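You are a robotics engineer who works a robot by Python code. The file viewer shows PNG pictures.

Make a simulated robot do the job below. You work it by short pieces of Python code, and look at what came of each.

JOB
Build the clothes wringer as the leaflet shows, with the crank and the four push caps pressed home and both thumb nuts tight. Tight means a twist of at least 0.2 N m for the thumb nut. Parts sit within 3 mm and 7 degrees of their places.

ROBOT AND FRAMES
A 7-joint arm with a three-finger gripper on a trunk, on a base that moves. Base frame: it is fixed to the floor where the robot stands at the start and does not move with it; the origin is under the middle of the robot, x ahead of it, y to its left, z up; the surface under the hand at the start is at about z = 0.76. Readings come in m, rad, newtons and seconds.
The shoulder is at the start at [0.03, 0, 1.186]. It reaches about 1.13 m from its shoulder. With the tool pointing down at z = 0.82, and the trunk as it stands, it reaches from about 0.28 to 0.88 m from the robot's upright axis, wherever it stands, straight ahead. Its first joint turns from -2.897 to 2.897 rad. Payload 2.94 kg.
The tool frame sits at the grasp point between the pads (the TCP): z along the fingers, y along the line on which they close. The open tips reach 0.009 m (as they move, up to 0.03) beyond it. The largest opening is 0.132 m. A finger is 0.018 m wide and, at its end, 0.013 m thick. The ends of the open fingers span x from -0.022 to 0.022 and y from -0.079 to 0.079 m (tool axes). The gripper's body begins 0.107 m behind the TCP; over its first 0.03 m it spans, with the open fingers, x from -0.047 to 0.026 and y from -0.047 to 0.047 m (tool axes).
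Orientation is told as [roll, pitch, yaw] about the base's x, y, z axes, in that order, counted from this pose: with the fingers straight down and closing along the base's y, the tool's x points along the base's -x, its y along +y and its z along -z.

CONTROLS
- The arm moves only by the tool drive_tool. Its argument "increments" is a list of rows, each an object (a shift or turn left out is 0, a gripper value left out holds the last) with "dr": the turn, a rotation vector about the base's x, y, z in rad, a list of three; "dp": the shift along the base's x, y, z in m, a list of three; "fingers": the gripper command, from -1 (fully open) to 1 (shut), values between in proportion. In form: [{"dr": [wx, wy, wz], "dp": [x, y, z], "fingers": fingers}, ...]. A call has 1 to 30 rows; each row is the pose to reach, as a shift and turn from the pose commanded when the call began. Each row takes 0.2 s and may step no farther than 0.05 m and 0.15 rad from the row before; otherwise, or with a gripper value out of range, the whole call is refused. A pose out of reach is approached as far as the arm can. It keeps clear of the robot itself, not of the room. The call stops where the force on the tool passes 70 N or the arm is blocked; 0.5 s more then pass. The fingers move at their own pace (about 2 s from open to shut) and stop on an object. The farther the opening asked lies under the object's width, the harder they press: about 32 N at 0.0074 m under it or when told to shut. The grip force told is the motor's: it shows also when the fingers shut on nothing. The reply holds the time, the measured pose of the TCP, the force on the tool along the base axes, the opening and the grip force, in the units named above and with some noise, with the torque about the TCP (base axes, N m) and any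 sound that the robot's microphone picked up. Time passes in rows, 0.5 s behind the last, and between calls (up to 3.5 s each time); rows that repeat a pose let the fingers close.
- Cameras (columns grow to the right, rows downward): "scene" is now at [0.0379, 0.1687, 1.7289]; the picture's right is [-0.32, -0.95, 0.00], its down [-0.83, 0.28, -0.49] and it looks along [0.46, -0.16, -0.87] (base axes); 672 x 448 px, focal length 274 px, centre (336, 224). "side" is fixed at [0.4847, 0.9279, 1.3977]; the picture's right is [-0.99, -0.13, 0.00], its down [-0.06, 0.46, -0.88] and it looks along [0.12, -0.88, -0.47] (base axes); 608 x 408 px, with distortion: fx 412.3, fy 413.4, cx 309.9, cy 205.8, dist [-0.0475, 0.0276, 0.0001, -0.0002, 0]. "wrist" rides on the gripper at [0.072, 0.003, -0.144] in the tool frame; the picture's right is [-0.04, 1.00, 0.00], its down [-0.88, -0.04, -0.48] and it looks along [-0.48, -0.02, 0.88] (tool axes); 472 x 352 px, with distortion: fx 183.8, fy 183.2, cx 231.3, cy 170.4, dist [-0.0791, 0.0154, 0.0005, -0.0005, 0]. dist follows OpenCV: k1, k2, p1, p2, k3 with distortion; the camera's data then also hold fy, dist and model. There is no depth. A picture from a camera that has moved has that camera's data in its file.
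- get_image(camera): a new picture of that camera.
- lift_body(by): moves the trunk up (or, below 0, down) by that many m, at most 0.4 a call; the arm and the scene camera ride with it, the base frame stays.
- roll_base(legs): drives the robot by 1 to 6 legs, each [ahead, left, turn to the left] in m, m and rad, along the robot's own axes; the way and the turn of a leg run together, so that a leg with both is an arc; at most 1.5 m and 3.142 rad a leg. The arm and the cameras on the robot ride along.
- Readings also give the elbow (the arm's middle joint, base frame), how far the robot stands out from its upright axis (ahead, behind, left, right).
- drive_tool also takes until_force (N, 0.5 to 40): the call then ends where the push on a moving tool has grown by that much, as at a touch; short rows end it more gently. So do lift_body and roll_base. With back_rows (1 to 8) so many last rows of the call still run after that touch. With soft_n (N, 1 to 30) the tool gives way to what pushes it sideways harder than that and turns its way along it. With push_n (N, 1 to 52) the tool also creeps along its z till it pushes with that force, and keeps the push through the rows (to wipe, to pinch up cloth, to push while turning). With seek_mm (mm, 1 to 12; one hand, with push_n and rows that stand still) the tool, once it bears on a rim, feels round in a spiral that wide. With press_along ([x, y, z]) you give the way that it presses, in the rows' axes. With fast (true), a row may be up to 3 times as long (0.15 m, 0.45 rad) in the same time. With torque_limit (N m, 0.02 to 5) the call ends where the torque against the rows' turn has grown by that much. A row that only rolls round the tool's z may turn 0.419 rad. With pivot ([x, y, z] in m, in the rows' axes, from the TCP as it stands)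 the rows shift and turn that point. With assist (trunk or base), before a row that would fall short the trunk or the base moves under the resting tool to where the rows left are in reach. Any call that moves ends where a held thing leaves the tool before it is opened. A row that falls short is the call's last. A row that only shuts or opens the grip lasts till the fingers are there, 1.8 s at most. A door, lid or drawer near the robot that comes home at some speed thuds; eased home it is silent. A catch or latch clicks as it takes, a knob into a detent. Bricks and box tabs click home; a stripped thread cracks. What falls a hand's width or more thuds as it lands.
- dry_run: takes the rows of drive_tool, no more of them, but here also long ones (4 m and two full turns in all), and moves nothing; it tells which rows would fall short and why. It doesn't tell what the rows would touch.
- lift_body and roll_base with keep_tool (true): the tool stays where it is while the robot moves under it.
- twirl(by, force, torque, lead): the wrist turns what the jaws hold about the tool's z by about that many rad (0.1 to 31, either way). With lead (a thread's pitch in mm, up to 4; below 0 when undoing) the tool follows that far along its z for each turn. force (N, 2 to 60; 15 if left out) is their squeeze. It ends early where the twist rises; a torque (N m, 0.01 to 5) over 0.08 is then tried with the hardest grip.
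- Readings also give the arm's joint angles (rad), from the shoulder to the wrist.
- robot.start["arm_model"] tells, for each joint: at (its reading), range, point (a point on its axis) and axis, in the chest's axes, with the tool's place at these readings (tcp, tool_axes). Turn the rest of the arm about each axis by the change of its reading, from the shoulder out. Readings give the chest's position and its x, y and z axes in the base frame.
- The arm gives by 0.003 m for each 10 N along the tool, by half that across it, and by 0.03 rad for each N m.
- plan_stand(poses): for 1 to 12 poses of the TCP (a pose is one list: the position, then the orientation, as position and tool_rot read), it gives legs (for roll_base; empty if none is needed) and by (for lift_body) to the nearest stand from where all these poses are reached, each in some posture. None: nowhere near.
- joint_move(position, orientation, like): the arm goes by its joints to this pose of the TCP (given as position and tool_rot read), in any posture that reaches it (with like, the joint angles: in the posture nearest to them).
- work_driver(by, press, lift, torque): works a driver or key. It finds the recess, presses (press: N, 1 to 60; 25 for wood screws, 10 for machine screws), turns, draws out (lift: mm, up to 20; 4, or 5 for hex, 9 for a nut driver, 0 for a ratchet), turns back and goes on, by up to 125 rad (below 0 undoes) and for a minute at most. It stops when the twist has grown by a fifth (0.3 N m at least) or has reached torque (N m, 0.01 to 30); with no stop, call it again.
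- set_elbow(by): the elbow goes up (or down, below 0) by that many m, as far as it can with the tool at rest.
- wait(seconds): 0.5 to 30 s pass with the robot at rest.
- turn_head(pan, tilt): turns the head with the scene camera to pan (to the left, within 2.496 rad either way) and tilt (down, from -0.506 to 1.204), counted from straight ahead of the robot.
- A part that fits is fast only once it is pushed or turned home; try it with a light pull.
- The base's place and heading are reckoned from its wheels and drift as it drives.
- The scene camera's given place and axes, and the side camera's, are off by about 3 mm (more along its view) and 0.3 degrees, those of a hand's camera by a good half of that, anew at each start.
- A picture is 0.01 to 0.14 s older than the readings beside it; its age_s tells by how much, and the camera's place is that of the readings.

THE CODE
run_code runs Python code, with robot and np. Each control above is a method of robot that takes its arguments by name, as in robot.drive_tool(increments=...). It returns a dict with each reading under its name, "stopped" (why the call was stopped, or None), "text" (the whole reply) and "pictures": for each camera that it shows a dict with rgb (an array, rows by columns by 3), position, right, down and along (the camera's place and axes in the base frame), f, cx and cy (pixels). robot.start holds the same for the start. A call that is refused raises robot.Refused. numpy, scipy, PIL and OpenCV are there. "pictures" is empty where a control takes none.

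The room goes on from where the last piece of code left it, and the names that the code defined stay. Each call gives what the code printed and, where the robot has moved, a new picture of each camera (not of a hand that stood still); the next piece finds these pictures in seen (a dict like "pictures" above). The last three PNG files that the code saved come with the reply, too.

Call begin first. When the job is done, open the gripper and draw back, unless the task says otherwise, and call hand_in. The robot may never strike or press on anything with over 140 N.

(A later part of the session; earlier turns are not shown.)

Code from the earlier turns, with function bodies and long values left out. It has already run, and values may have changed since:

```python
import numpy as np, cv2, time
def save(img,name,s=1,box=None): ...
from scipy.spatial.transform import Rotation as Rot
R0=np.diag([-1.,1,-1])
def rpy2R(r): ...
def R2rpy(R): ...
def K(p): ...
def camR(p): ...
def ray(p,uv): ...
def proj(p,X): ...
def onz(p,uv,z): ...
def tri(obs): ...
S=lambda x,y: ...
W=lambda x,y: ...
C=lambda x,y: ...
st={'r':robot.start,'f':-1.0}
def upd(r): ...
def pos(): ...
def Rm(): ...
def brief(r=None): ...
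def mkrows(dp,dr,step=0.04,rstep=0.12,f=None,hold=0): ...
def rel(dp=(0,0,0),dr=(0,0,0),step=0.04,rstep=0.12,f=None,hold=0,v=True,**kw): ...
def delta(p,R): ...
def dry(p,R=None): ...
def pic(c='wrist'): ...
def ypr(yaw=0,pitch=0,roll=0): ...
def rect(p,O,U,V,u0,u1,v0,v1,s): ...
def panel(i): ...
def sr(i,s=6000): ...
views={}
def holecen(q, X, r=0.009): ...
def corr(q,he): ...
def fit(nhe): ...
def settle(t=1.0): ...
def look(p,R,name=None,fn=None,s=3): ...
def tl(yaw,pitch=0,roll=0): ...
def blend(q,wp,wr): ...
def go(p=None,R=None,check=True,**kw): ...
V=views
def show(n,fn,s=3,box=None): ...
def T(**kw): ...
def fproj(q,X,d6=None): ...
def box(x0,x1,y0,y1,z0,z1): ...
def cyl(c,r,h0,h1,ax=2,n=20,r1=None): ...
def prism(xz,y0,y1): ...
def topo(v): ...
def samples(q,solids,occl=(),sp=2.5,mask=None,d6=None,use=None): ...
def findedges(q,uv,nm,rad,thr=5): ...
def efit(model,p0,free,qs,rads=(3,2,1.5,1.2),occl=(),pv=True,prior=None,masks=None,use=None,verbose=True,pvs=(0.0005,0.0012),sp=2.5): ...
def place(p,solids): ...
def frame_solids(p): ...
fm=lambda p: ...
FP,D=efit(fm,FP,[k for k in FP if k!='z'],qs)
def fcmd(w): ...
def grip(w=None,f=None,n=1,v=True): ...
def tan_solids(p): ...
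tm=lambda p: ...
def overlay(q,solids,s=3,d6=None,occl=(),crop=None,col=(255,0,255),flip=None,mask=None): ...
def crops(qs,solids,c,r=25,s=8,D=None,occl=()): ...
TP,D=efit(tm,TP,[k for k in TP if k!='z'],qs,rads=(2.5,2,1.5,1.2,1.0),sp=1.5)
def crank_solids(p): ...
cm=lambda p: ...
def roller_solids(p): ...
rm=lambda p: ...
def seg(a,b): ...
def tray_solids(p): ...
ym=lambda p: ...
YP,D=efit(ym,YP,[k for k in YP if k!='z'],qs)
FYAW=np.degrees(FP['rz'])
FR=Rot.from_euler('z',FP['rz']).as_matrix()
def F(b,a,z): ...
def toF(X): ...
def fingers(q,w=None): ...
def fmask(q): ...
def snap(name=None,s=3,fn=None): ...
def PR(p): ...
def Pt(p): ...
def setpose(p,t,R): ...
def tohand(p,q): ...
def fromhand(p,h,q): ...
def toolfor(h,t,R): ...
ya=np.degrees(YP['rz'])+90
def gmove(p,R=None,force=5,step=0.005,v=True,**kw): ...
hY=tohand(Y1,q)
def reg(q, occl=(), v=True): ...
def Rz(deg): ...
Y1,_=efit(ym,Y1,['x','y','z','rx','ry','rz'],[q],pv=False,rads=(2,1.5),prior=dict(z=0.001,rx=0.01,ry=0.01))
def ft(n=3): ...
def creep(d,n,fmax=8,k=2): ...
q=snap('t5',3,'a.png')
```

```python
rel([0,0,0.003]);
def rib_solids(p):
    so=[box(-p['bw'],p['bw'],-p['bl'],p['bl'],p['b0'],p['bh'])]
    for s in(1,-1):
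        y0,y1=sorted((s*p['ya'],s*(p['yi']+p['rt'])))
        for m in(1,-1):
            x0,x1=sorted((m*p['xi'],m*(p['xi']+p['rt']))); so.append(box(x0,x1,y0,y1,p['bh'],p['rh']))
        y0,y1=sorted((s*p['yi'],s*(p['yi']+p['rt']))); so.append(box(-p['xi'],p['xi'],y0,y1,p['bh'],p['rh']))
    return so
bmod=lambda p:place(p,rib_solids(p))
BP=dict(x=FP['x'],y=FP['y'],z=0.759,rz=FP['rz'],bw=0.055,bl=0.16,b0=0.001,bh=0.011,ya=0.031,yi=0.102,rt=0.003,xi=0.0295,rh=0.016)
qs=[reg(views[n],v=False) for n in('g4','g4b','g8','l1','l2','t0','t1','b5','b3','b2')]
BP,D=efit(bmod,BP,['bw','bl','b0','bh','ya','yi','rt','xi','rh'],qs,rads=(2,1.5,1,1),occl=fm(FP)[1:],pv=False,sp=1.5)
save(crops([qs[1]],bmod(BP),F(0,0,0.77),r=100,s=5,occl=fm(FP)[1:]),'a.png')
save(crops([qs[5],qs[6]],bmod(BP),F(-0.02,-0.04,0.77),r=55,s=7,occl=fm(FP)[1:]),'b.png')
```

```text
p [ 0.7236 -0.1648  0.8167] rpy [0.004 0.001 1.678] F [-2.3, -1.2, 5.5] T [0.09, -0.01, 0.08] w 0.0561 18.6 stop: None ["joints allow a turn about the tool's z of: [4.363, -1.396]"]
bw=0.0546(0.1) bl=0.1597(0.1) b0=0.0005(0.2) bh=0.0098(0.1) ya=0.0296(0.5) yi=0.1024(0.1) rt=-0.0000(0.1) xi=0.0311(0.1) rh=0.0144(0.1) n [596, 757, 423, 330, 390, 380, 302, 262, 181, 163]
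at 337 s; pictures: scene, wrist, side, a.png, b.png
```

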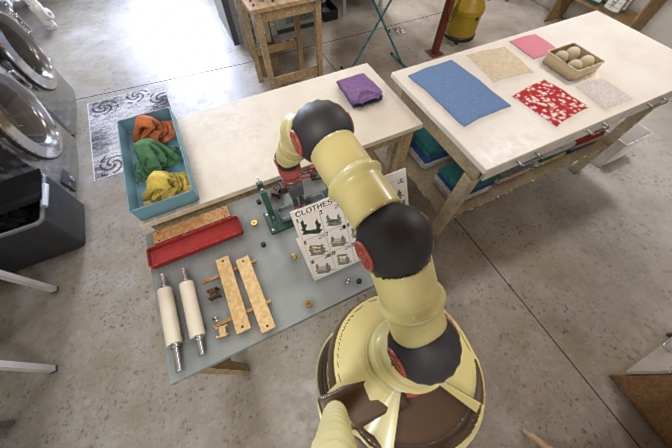

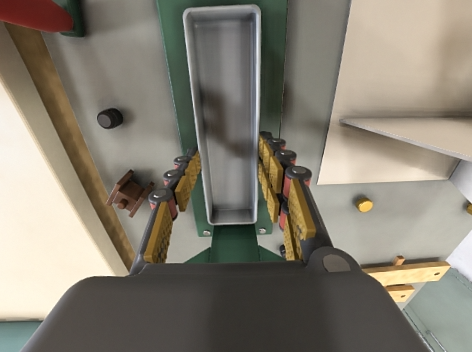

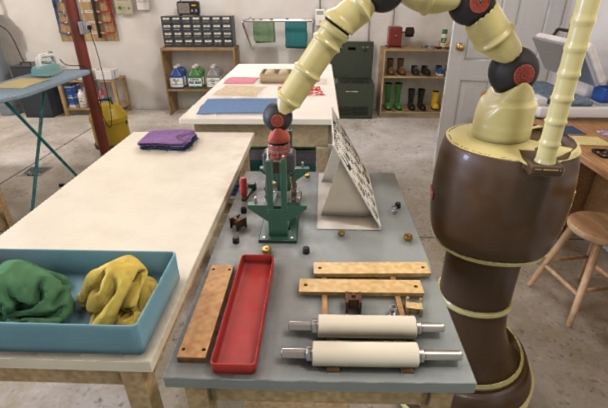

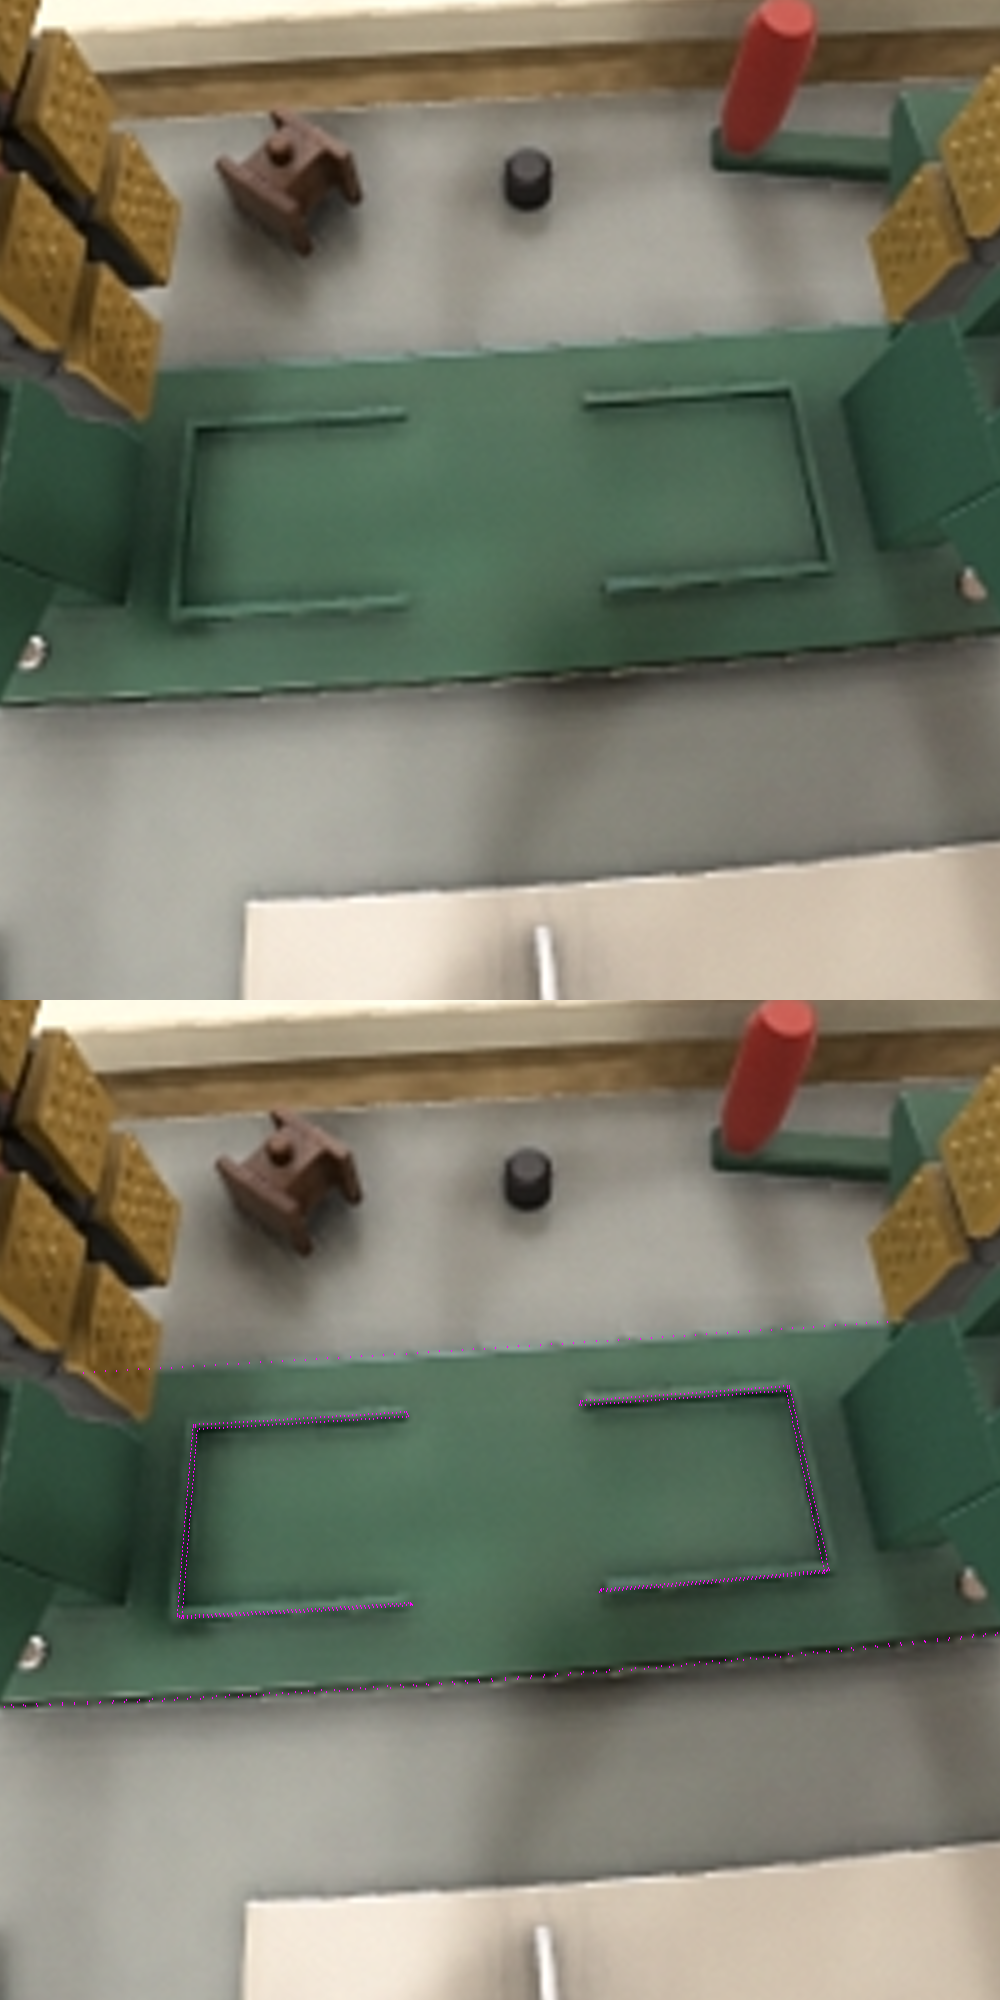

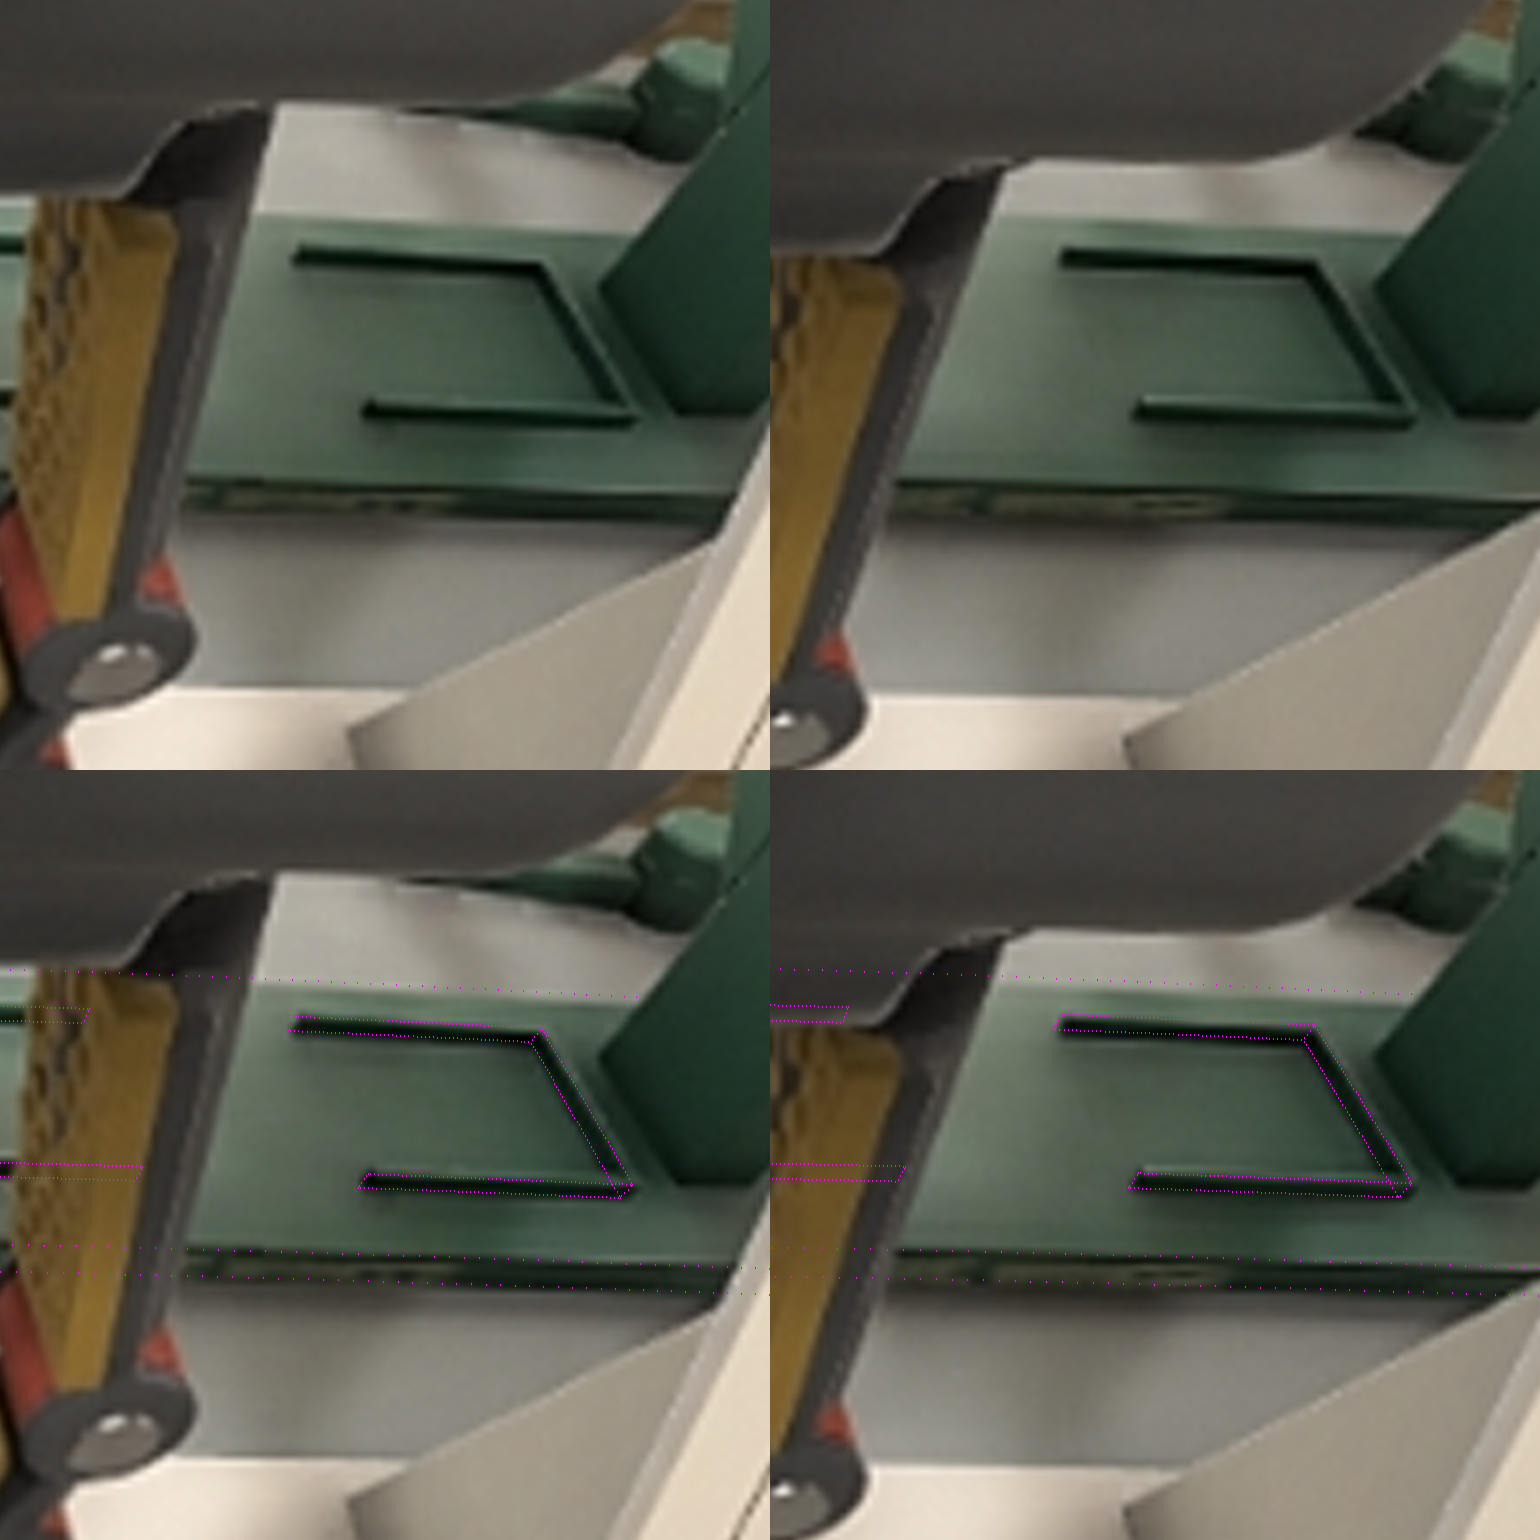

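```python
FP['bh']=0.0105;FP['bw']=0.055;FP['bl']=0.16;FP['zst']=0.273
rel([0,0,0.005]); settle(); q=snap('t6')
def tray2(p): 
    w,l,c=p['w'],p['l'],0.003
    return [np.array([[sx*x,sy*y,z] for sx in(1,-1) for sy in(1,-1) for x,y in((w,l-c),(w-c,l)) for z in(0,p['h'])])]
ym2=lambda p:place(p,tray2(p))
def traypose(q):
    Y1=setpose(YP,q['tcp']+q['R']@np.array([0.0195,0,0.0415]),q['R']@R0@Rz(-90))
    q=reg(q,occl=ym2(Y1))
    Y1=setpose(YP,q['tcp']+q['R']@np.array([0.0195,0,0.0415]),q['R']@R0@Rz(-90))
    Y1,_=efit(ym2,Y1,['x','y','rz','w','l'],[q],pv=False,rads=(1.5,1.2,1))
    print(toF(Pt(Y1)),np.degrees(Y1['rz'])-FYAW, toF(q['tcp']),np.degrees(R2rpy(q['R'])))
    return Y1,q
for n in('t3','t4','t5','t6'): Y1,q=traypose(views[n])
save(overlay(q,ym2(Y1)+fm(FP),4,mask=q['mask'])[350:,600:1300],'a.png')
```

```text
p [ 0.7229 -0.1656  0.8187] rpy [0.004 0.006 1.679] F [-0.8, 0.1, -1.1] T [-0.01, -0.04, -0.03] w 0.0561 19.6 stop: None ["joints allow a turn about the tool's z of: [4.363, -1.396]"]
reg dTCP mm [ 0.3 -0.9  0.3] mrad [-1.2 -1.2 -0.1]
x=0.7284(0.2) y=-0.1862(1.6) rz=0.1134(1.3) w=0.0277(0.1) l=0.0996(1.6) n [147]
[ 0.0026 -0.0003  0.8088] 0.0366782848017948 [0.0019 0.0193 0.8502] [-0.2466  0.1827 96.5576]
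reg dTCP mm [ 0.2 -0.7  0.6] mrad [-0.5 -0.8 -0.5]
x=0.7259(0.1) y=-0.1841(1.0) rz=0.1127(1.3) w=0.0277(0.1) l=0.0998(1.0) n [149]
[0.0003 0.0021 0.7775] -0.00443051697530894 [-0.0002  0.0213  0.819 ] [-0.1488 -0.0889 96.5384]
reg dTCP mm [ 0.5 -0.9  0.3] mrad [-1.  -1.3 -0.8]
x=0.7264(0.4) y=-0.1844(3.5) rz=0.1023(1.7) w=0.0275(0.1) l=0.1006(3.5) n [144]
[0.0007 0.0018 0.7756] -0.5969499100102738 [0.0005 0.0204 0.8171] [ 0.0872  0.1669 96.1039]
reg dTCP mm [ 0.5 -0.4  0.8] mrad [ 0.1 -1.3 -0.5]
x=0.7259(0.1) y=-0.1842(0.8) rz=0.1023(1.7) w=0.0275(0.1) l=0.1007(0.8) n [146]
[0.0004 0.002  0.7787] -0.6023193479100408 [0.0001 0.0207 0.8201] [ 0.1579  0.3436 96.0947]
at 338 s; pictures: scene, wrist, side, a.png
```

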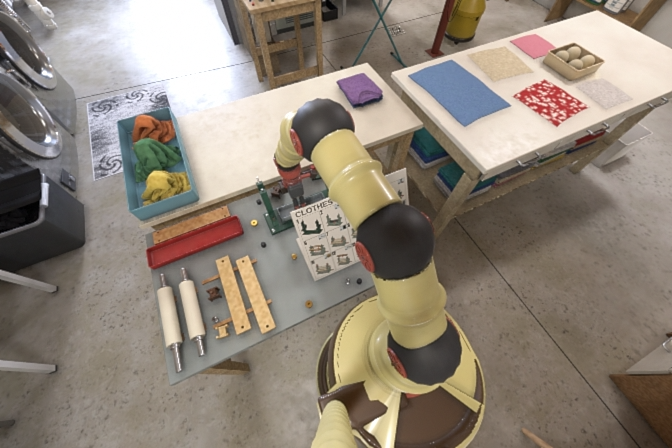

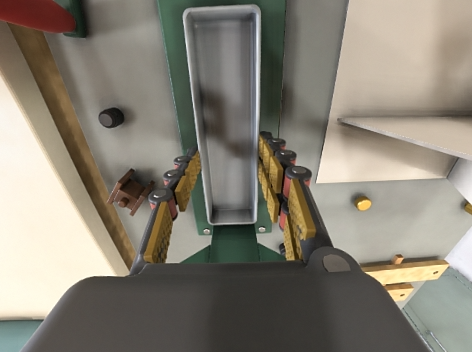

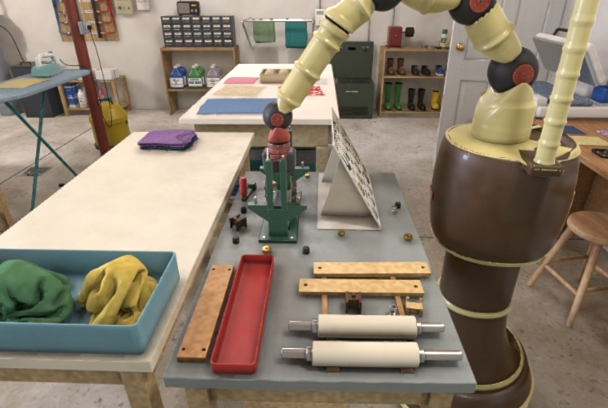

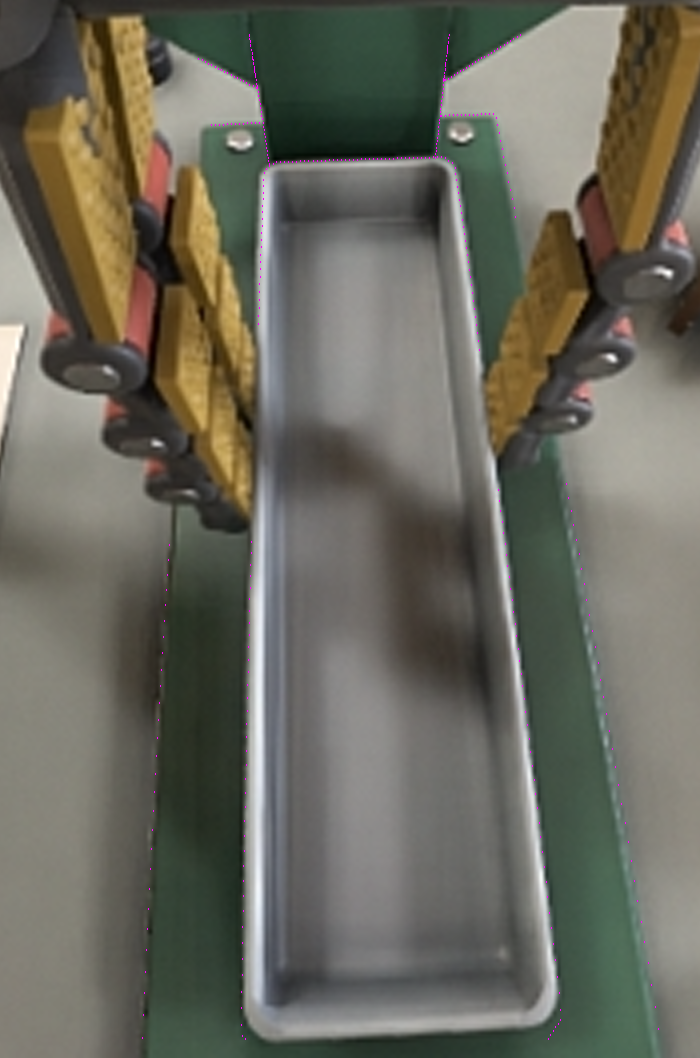

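```python
rel(FR@[-0.0003,-0.0025,0.002],[-0.002,-0.004,0.009]); settle(); q=snap('t7'); Y1,q=traypose(q)
r=rel([0,0,-0.014],step=0.001,until_force=4); f,t=ft(); print(toF(pos()),f,t); q=snap('t8'); Y1,q=traypose(q)
```

```text
p [ 0.7226 -0.1696  0.8223] rpy [-0.009  0.     1.688] F [1.1, -0.6, -0.7] T [0.04, -0.04, 0.01] w 0.0561 18.7 stop: None ["joints allow a turn about the tool's z of: [4.538, -1.396]"]
reg dTCP mm [ 0.4 -0.5  0.5] mrad [-0.2 -0.9 -1.1]
x=0.7260(0.2) y=-0.1876(1.7) rz=0.1121(1.7) w=0.0275(0.1) l=0.1010(1.7) n [144]
[ 0.     -0.0014  0.7809] -0.03604561086759883 [-0.0008  0.0174  0.8224] [-0.5092  0.0851 96.6169]
p [ 0.7228 -0.1693  0.8133] rpy [-0.002  0.009  1.685] F [0.6, 0.1, -0.2] T [0.08, 0.01, -0.01] w 0.0555 19.3 stop: stopped in row 12: the force on the tool changed by as much as was asked; the commanded pose now lies on the row's line, as far along as the tool got ["joints allow a turn about the tool's z of: [4.538, -1.396]", "stopped in row 12: the force on the tool changed by as much as was asked; the commanded pose now lies on the row's line, as far along as the tool got"]
[-0.0003  0.0177  0.8121] [ 0.0653 -0.1047 -0.4633] [ 0.0188  0.018  -0.01  ]
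reg dTCP mm [ 0.4 -0.6  0.7] mrad [-0.2 -1.1 -0.7]
x=0.7265(0.1) y=-0.1875(0.6) rz=0.1114(1.3) w=0.0277(0.1) l=0.0997(0.6) n [149]
[ 0.0006 -0.0014  0.772 ] -0.07915866714337838 [-0.      0.018   0.8134] [-0.2205  0.4883 96.4868]
at 344 s; pictures: scene, wrist, side
```

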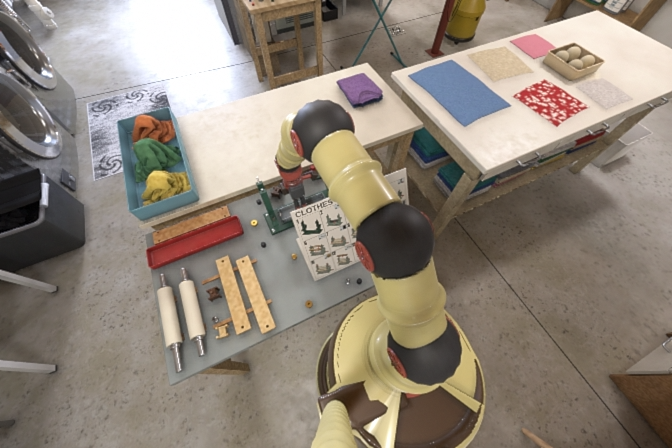

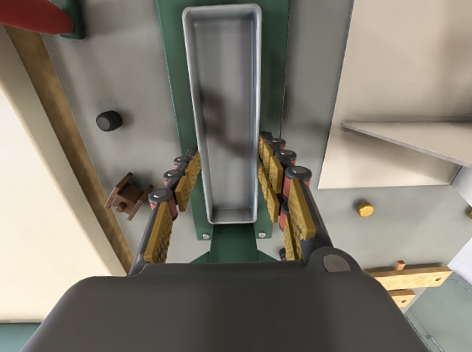

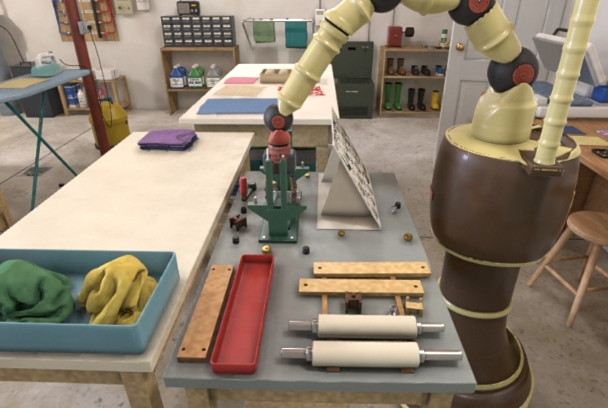

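```python
creep([0,0,-0.001],4,4)
grip(0.075,n=2)
go(F(0,0.018,0.90),tl(FYAW+90),v=False)
q=look(F(0,0.0,0.93),tl(FYAW+90,8),'t9')
q2=look(F(0.0,0.0,0.93),tl(FYAW,-10),'t10')
Y1=dict(YP,x=FP['x'],y=FP['y'],z=0.7695,rz=FP['rz'],rx=0,ry=0,w=0.0277)
qs=[reg(q,occl=ym2(Y1)),reg(q2,occl=ym2(Y1))]
Y1,_=efit(ym2,Y1,['x','y','z','rx','ry','rz'],qs,pv=False,rads=(2,1.5,1),occl=fm(FP)); print(toF(Pt(Y1)))
save(overlay(qs[1],ym2(Y1),4,mask=q2['mask'])[500:1300,400:1500],'a.png'); TRAY=Y1
```

```text
[-0.0004  0.0179  0.812 ] F [ 0.4 -0.4  1.7] T [0.04 0.08 0.02]
[-0.0003  0.0179  0.812 ] F [-1.6  0.2  5.1] T [0.01 0.06 0.02]
p [ 0.7239 -0.1684  0.8122] rpy [0.    0.009 1.686] F [0.4, -1.5, 0.3] T [-0.02, -0.01, 0.0] w 0.075 0.1 stop: None ['mean force: [0.11, -0.15, 0.35]', "joints allow a turn about the tool's z of: [4.538, -1.396]"]
reg dTCP mm [ 0.1 -0.2 -0.2] mrad [ 0.5 -1.   0.4]
reg dTCP mm [-0.3  0.4 -0.9] mrad [-1.  -1.  -0.3]
x=0.7274(0.3) y=-0.1864(0.2) z=0.7703(0.4) rx=-0.0021(8.0) ry=-0.0160(9.0) rz=0.1145(2.3) n [127, 182]
[ 0.0016 -0.0004  0.7703]
at 356 s; pictures: scene, wrist, side, a.png
```

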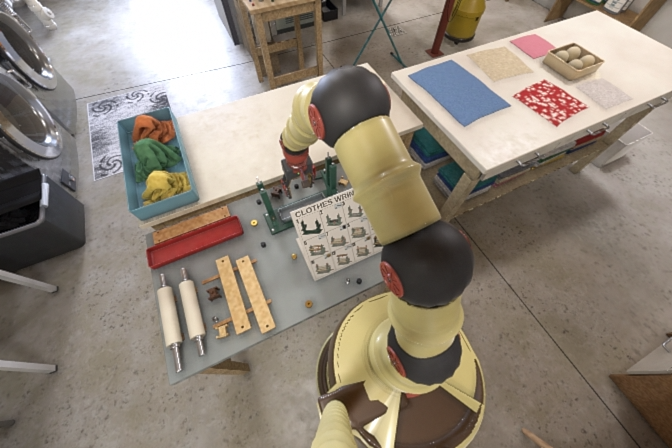

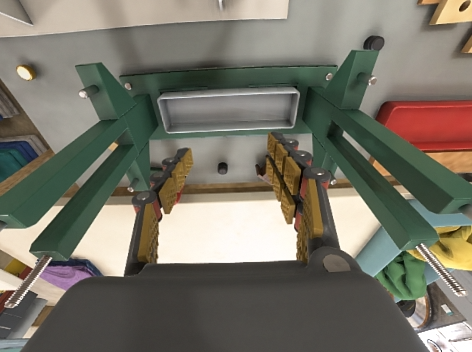

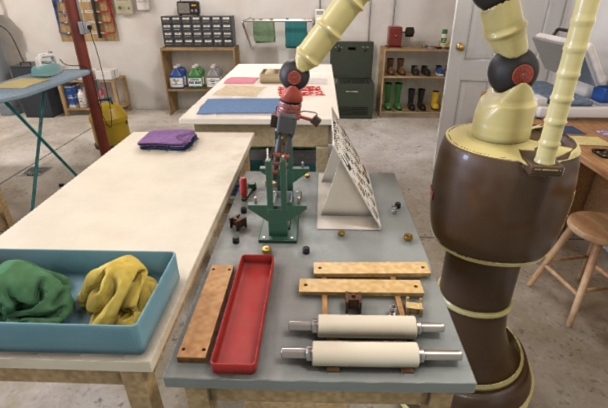

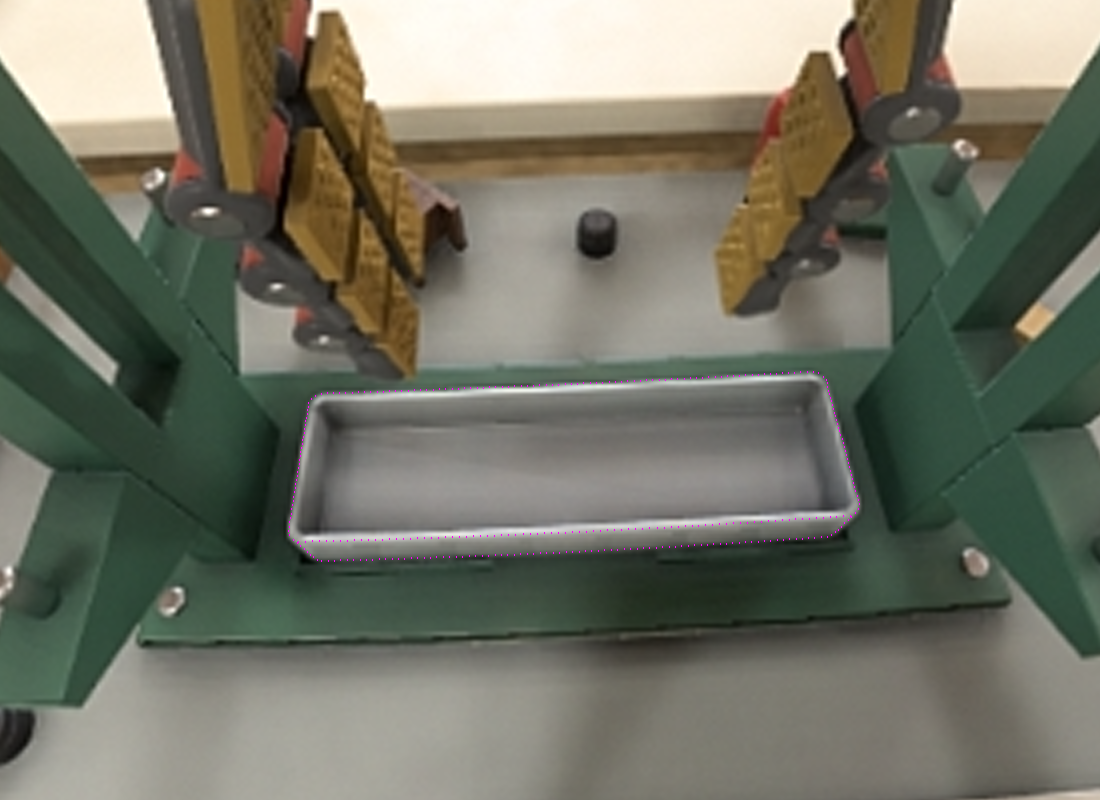

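```python
go(F(0,0,1.10),tl(FYAW),v=False)
def drypath(poses):
    rows=[];p0=pos();R0_=Rm();pp,RR=p0,R0_
    for p,R in poses:
        dr=Rot.from_matrix(R@RR.T).as_rotvec(); n=max(1,int(np.ceil(max(np.linalg.norm(dr)/0.5,np.linalg.norm(np.array(p)-pp)/0.15))))
        for i in range(1,n+1):
            Ri=Rot.from_rotvec(dr*i/n).as_matrix()@RR
            rows.append({'dp':(pp+(np.array(p)-pp)*i/n-p0).tolist(),'dr':Rot.from_matrix(Ri@R0_.T).as_rotvec().tolist()})
        pp,RR=np.array(p),R
    print(len(rows),robot.dry_run(increments=rows)['text'])
drypath([(F(0,-0.13,1.08),tl(-90)),(F(-0.005,-0.13,1.08),tl(FYAW-180,9)),(F(-0.005,-0.13,0.91),tl(FYAW-180,9))])
drypath([(F(0,0.13,1.08),tl(90)),(F(-0.005,0.13,1.08),tl(FYAW+180,9)),(F(-0.005,0.13,0.91),tl(FYAW+180,9))])
print(tl(FYAW-180,9))
print(T(l5=(919,597),l8=(1117,698)),T(l5=(1000,670),l8=(1058,765)))
T1=dict(TP,x=0.343,y=0.205,rz=np.radians(-85))
qs=[views[n] for n in('l5','l6','l7','l8','l10')]
c=onz(V['l5'],W(955,648),0.775);print(c);T1['x'],T1['y']=c[:2]
T1,D=efit(tm,T1,['x','y','rz'],qs,rads=(4,3,2,1.5,1.0),sp=1.5)
save(crops(qs[:4],tm(T1),[T1['x'],T1['y'],0.772],D=D,r=30,s=6),'a.png')
def dark_solids(p):
    so=[box(-p['cw'],p['cw'],-p['fi'],p['fi'],p['hl'],p['H']),cyl((0,0),p['pr'],p['H'],p['Hp'])]
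    for s in(1,-1):
        y0,y1=sorted((s*p['fi'],s*p['fo']))
        so.append(box(-p['fw'],p['fw'],y0,y1,p['hl'],p['H']))
        for m in(1,-1): so.append(prism([(m*p['hi'],p['hl']),(m*p['fw'],p['hl']),(m*p['fw'],0),(m*(p['hi']+p['hc']),0),(m*p['hi'],0.004)],y0,y1))
    return so
dm=lambda p:place(p,dark_solids(p))
X,e=T(l5=(635,620),l9=(920,702));print(X,e)
D1=dict(TP,x=X[0],y=X[1],rz=np.radians(-82),hl=0.008,H=X[2]-0.76-0.006,Hp=X[2]-0.76,pr=0.005)
qs=[views[n] for n in('l5','l6','l7','l9','l10','t0','l2')]
D1,D=efit(dm,D1,['x','y','rz','hl','H','Hp','pr','cw','fi','fo','fw'],qs,rads=(4,3,2,1.5,1.0),sp=1.5)
save(crops([qs[i] for i in(0,2,4,5)],dm(D1),[D1['x'],D1['y'],0.78],D=D[[0,2,4,5]],r=30,s=6),'b.png')
```

```text
9 every row is in reach
9 would fall short: row 7, 8, 9 (row 7: joint 7 at its end (1 is at the shoulder); short by 0.001 m and 0.349 rad; another posture of the arm reaches the last pose; with assist the robot looks for a place from which the rows are in reach)
[[ 0.9814  0.1125  0.1554]
 [ 0.1111 -0.9936  0.0176]
 [ 0.1564  0.     -0.9877]]
(array([0.3647, 0.1836, 0.7833]), [array([ 0.1, -0.9]), array([-1.2,  0.3])]) (array([0.3365, 0.2174, 0.7832]), [array([ 0.1, -0.9]), array([-1.2,  0.2])])
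[0.3494 0.2024 0.775 ]
x=0.3501(0.3) y=0.2006(0.3) rz=-1.6055(3.1) n [254, 283, 275, 320, 313]
[0.4846 0.2107 0.8001] [array([ 0.5, -0.3]), array([-0.3, -0.4])]
x=0.4852(0.3) y=0.2107(0.3) rz=-1.4783(3.4) hl=0.0004(0.5) H=0.0338(0.3) Hp=0.0426(0.4) pr=0.0046(0.1) cw=0.0101(0.1) fi=0.0119(0.1) fo=0.0173(0.1) fw=0.0187(0.1) n [278, 245, 259, 224, 306, 296, 269]
at 357 s; pictures: scene, wrist, side, a.png, b.png
```

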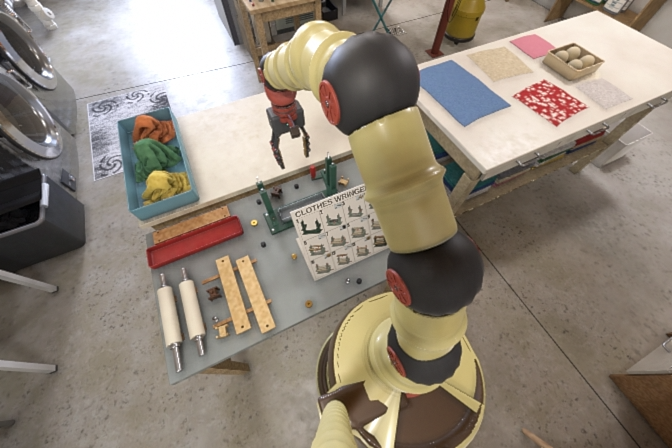

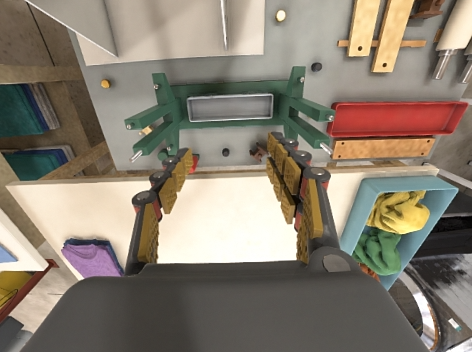

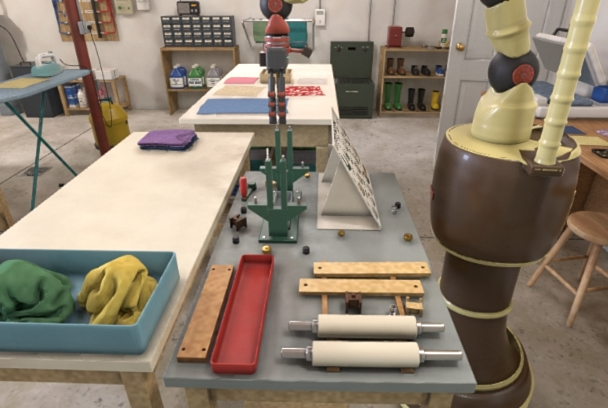

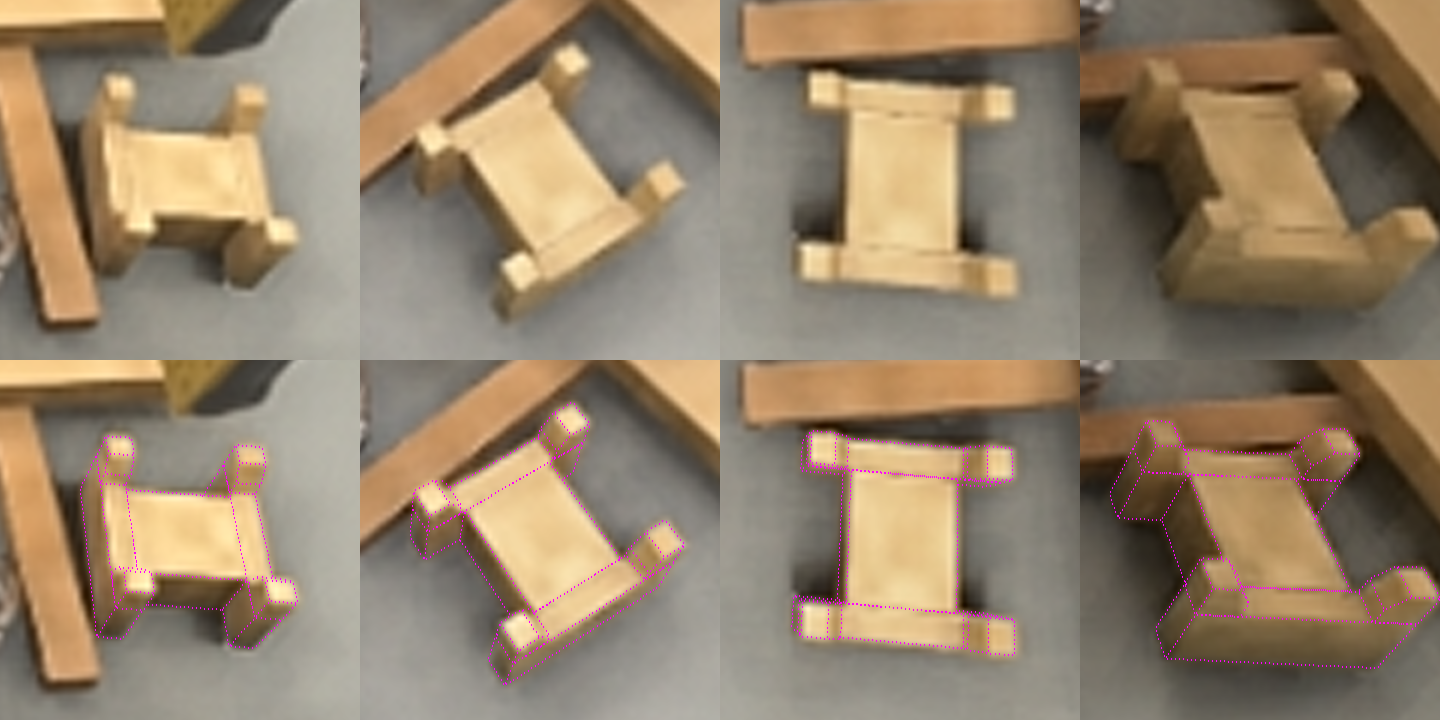

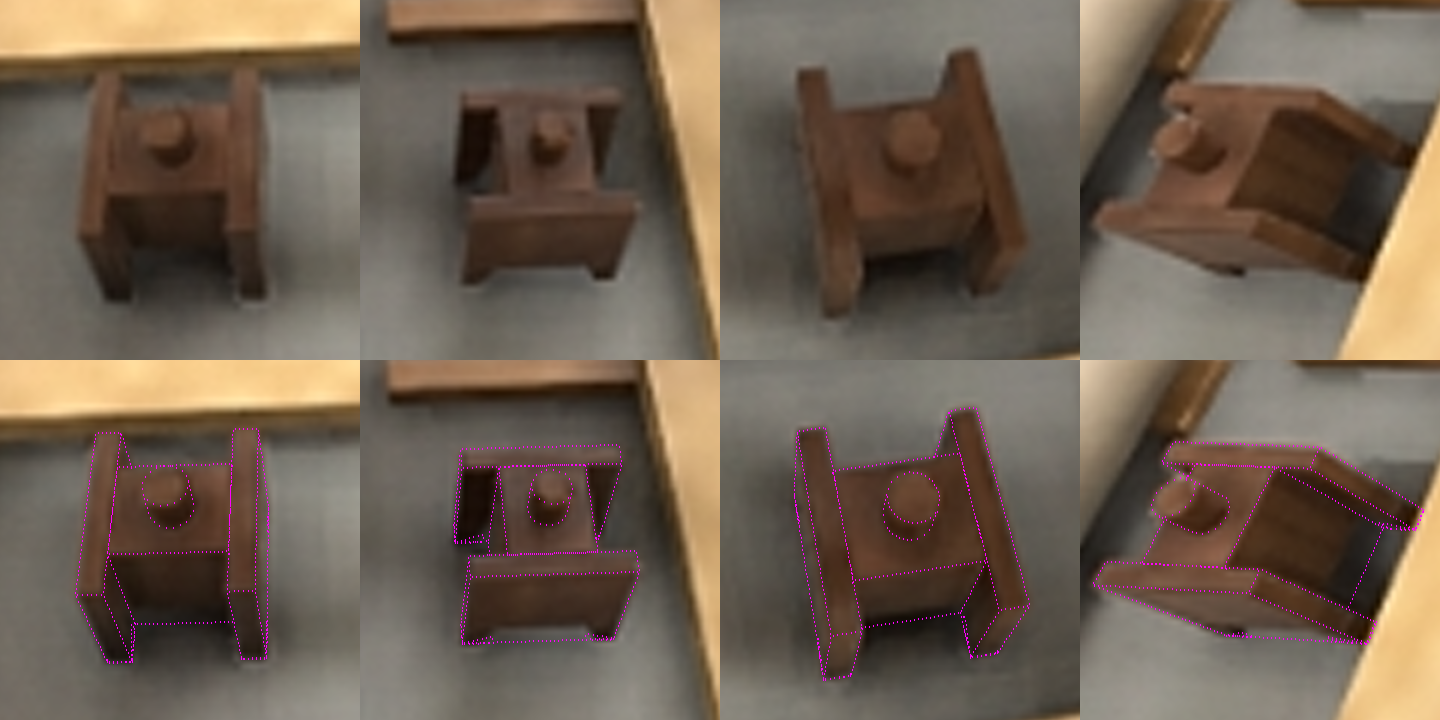

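```python
D1['hl']=0.008
def tip2tcp(P,R,t=0.030): return np.array(P,float)-t*R[:,2]
def turn_to(p,yaw,pitch=0,frm=None):
    # turn by way of intermediate yaws, never through the wrist's limit
    y0=st.get('yaw',np.degrees(R2rpy(Rm())[2])) if frm is None else frm
    n=int(np.ceil(abs(yaw-y0)/120)); p0=pos()
    for i in range(1,max(n,1)+1):
        t=i/max(n,1); go(p0+(np.array(p)-p0)*t,tl(y0+(yaw-y0)*t,pitch*t),v=False)
grip(0.052,v=False)
Rg=tl(135,5); xh=Rz(135)@[-1,0,0]
gp=tip2tcp(np.array([TP['x'],TP['y'],0.769])-0.003*xh,Rg)
turn_to([0.80,-0.42,1.09],135,5,frm=6)
gmove(gp+[0.008,-0.008,0.05],Rg,step=0.02); settle(); q=snap('k0')
T2,_=efit(tm,TP,['x','y','rz'],[q],rads=(3,2,1.2),sp=1.5,pv=False)
save(overlay(q,tm(T2),3),'a.png')
```

```text
p [ 0.8095 -0.4007  0.8486] rpy [0.004 0.089 2.352] F [0.3, 1.0, -0.7] T [0.0, -0.03, -0.02] w 0.052 0.0 stop: None ["joints allow a turn about the tool's z of: [5.411, -0.524]"]
x=0.8062(0.1) y=-0.3961(0.1) rz=-0.7824(7.7) n [249]
at 375 s; pictures: scene, wrist, side, a.png
```

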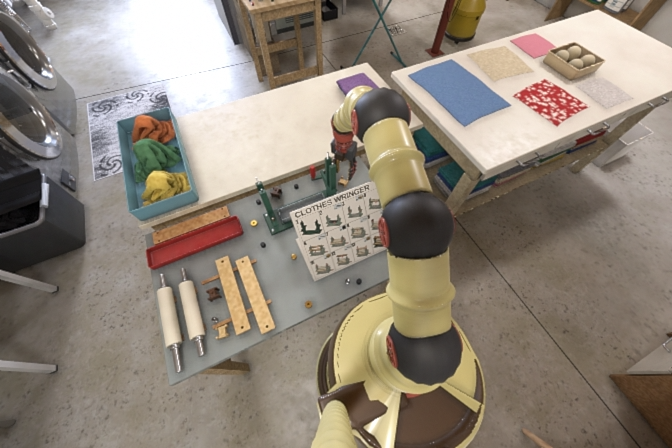

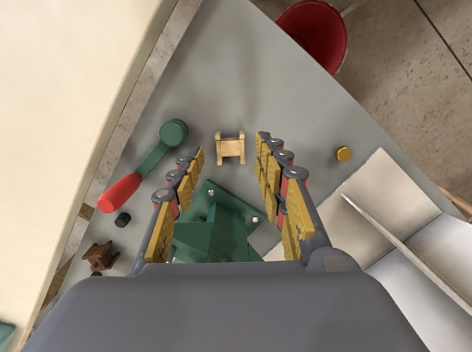

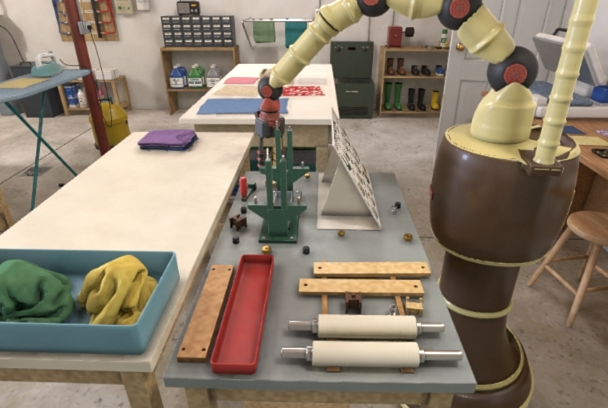

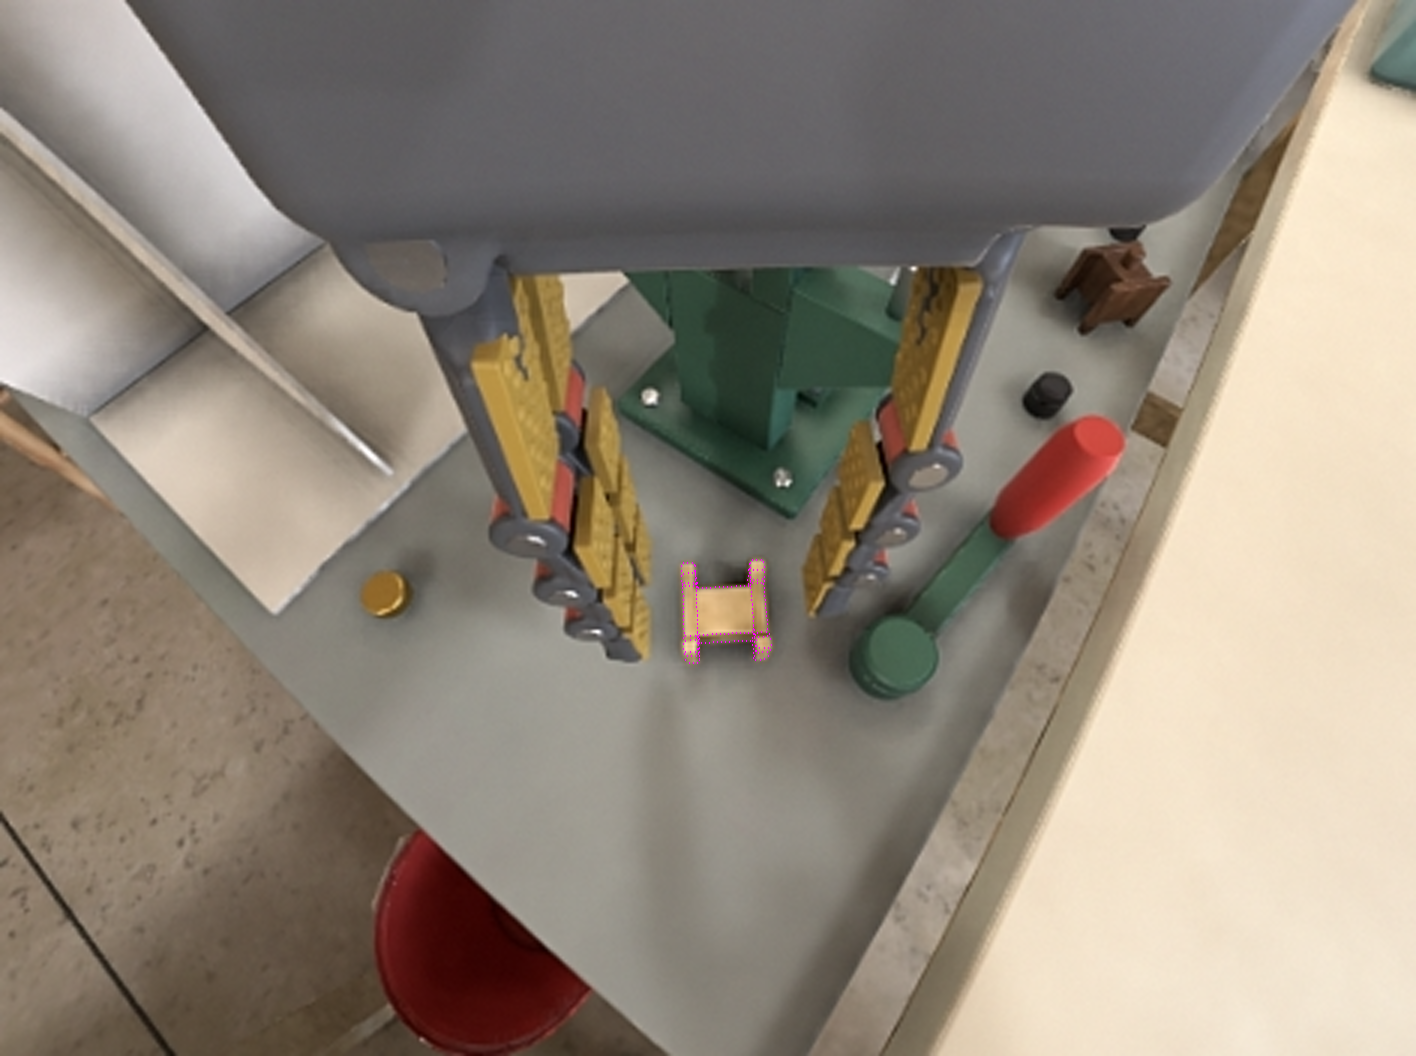

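```python
gp=tip2tcp(np.array([0.8063,-0.3958,0.768])-0.003*xh,Rg)
r=gmove(gp,Rg,force=4); assert not r['stopped']
settle(); q0=snap('k1'); print(q0['tcp']-gp)
T2,_=efit(tm,TP,['x','y','rz'],[q0],rads=(2,1.2),sp=1.5,pv=False)
grip(0.029,n=2); settle(); q1=snap('k2')
h0=tohand(T2,q1); print(h0)
rel([0.005,-0.005,0.04],step=0.01); settle(); q=snap('k3')
def inhand(model,p,h,q,free=('x','y','z','rx','ry','rz'),pri=(0.0015,0.02),rads=(2,1.5,1),**kw):
    p1=fromhand(p,h,q)
    p1,_=efit(model,p1,list(free),[q],rads=rads,sp=1.5,pv=False,prior=dict(x=pri[0],y=pri[0],z=pri[0],rx=pri[1],ry=pri[1],rz=pri[1]),**kw)
    h1=tohand(p1,q); print('inhand',h1[0],'rot change (tool axes)',Rot.from_matrix(h1[1]@h[1].T).as_rotvec())
    return h1,p1
hB,p1=inhand(tm,TP,h0,q)
save(crops([q0,q1],tm(T2),Pt(T2)+[0,0,0.012],r=40,s=6),'a.png');save(crops([q],tm(p1),Pt(p1)+[0,0,0.012],r=40,s=6),'b.png')
```

```text
p [ 0.8029 -0.3899  0.7974] rpy [-0.004  0.086  2.36 ] F [0.0, 0.1, -0.5] T [0.0, 0.0, 0.01] w 0.052 0.0 stop: None ["joints allow a turn about the tool's z of: [5.411, -0.524]"]
[ 0.0001  0.0017 -0.0001]
x=0.8055(0.1) y=-0.3949(0.1) rz=-0.7872(5.2) n [316]
p [ 0.8033 -0.3899  0.7971] rpy [-0.004  0.086  2.36 ] F [0.0, 0.7, 2.4] T [0.02, -0.04, 0.0] w 0.0349 18.4 stop: None ['mean force: [-0.01, 0.32, 0.65]', "joints allow a turn about the tool's z of: [5.411, -0.524]"]
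(array([0.002 , 0.0016, 0.0378]), array([[ 0.9963,  0.0056,  0.086 ],
       [ 0.0061, -1.    , -0.0054],
       [ 0.086 ,  0.0059, -0.9963]]))
p [ 0.8083 -0.3959  0.8374] rpy [-0.003  0.085  2.359] F [-0.4, -0.7, 0.3] T [0.01, -0.03, 0.0] w 0.0349 19.0 stop: None ["joints allow a turn about the tool's z of: [5.411, -0.524]"]
x=0.8127(0.3) y=-0.3994(0.3) z=0.7985(0.9) rx=-0.0127(13.4) ry=-0.0079(11.3) rz=-0.7829(7.1) n [252]
inhand [ 0.0021 -0.0005  0.0394] rot change (tool axes) [-0.0101  0.0092 -0.0051]
at 383 s; pictures: scene, wrist, side, a.png, b.png
```

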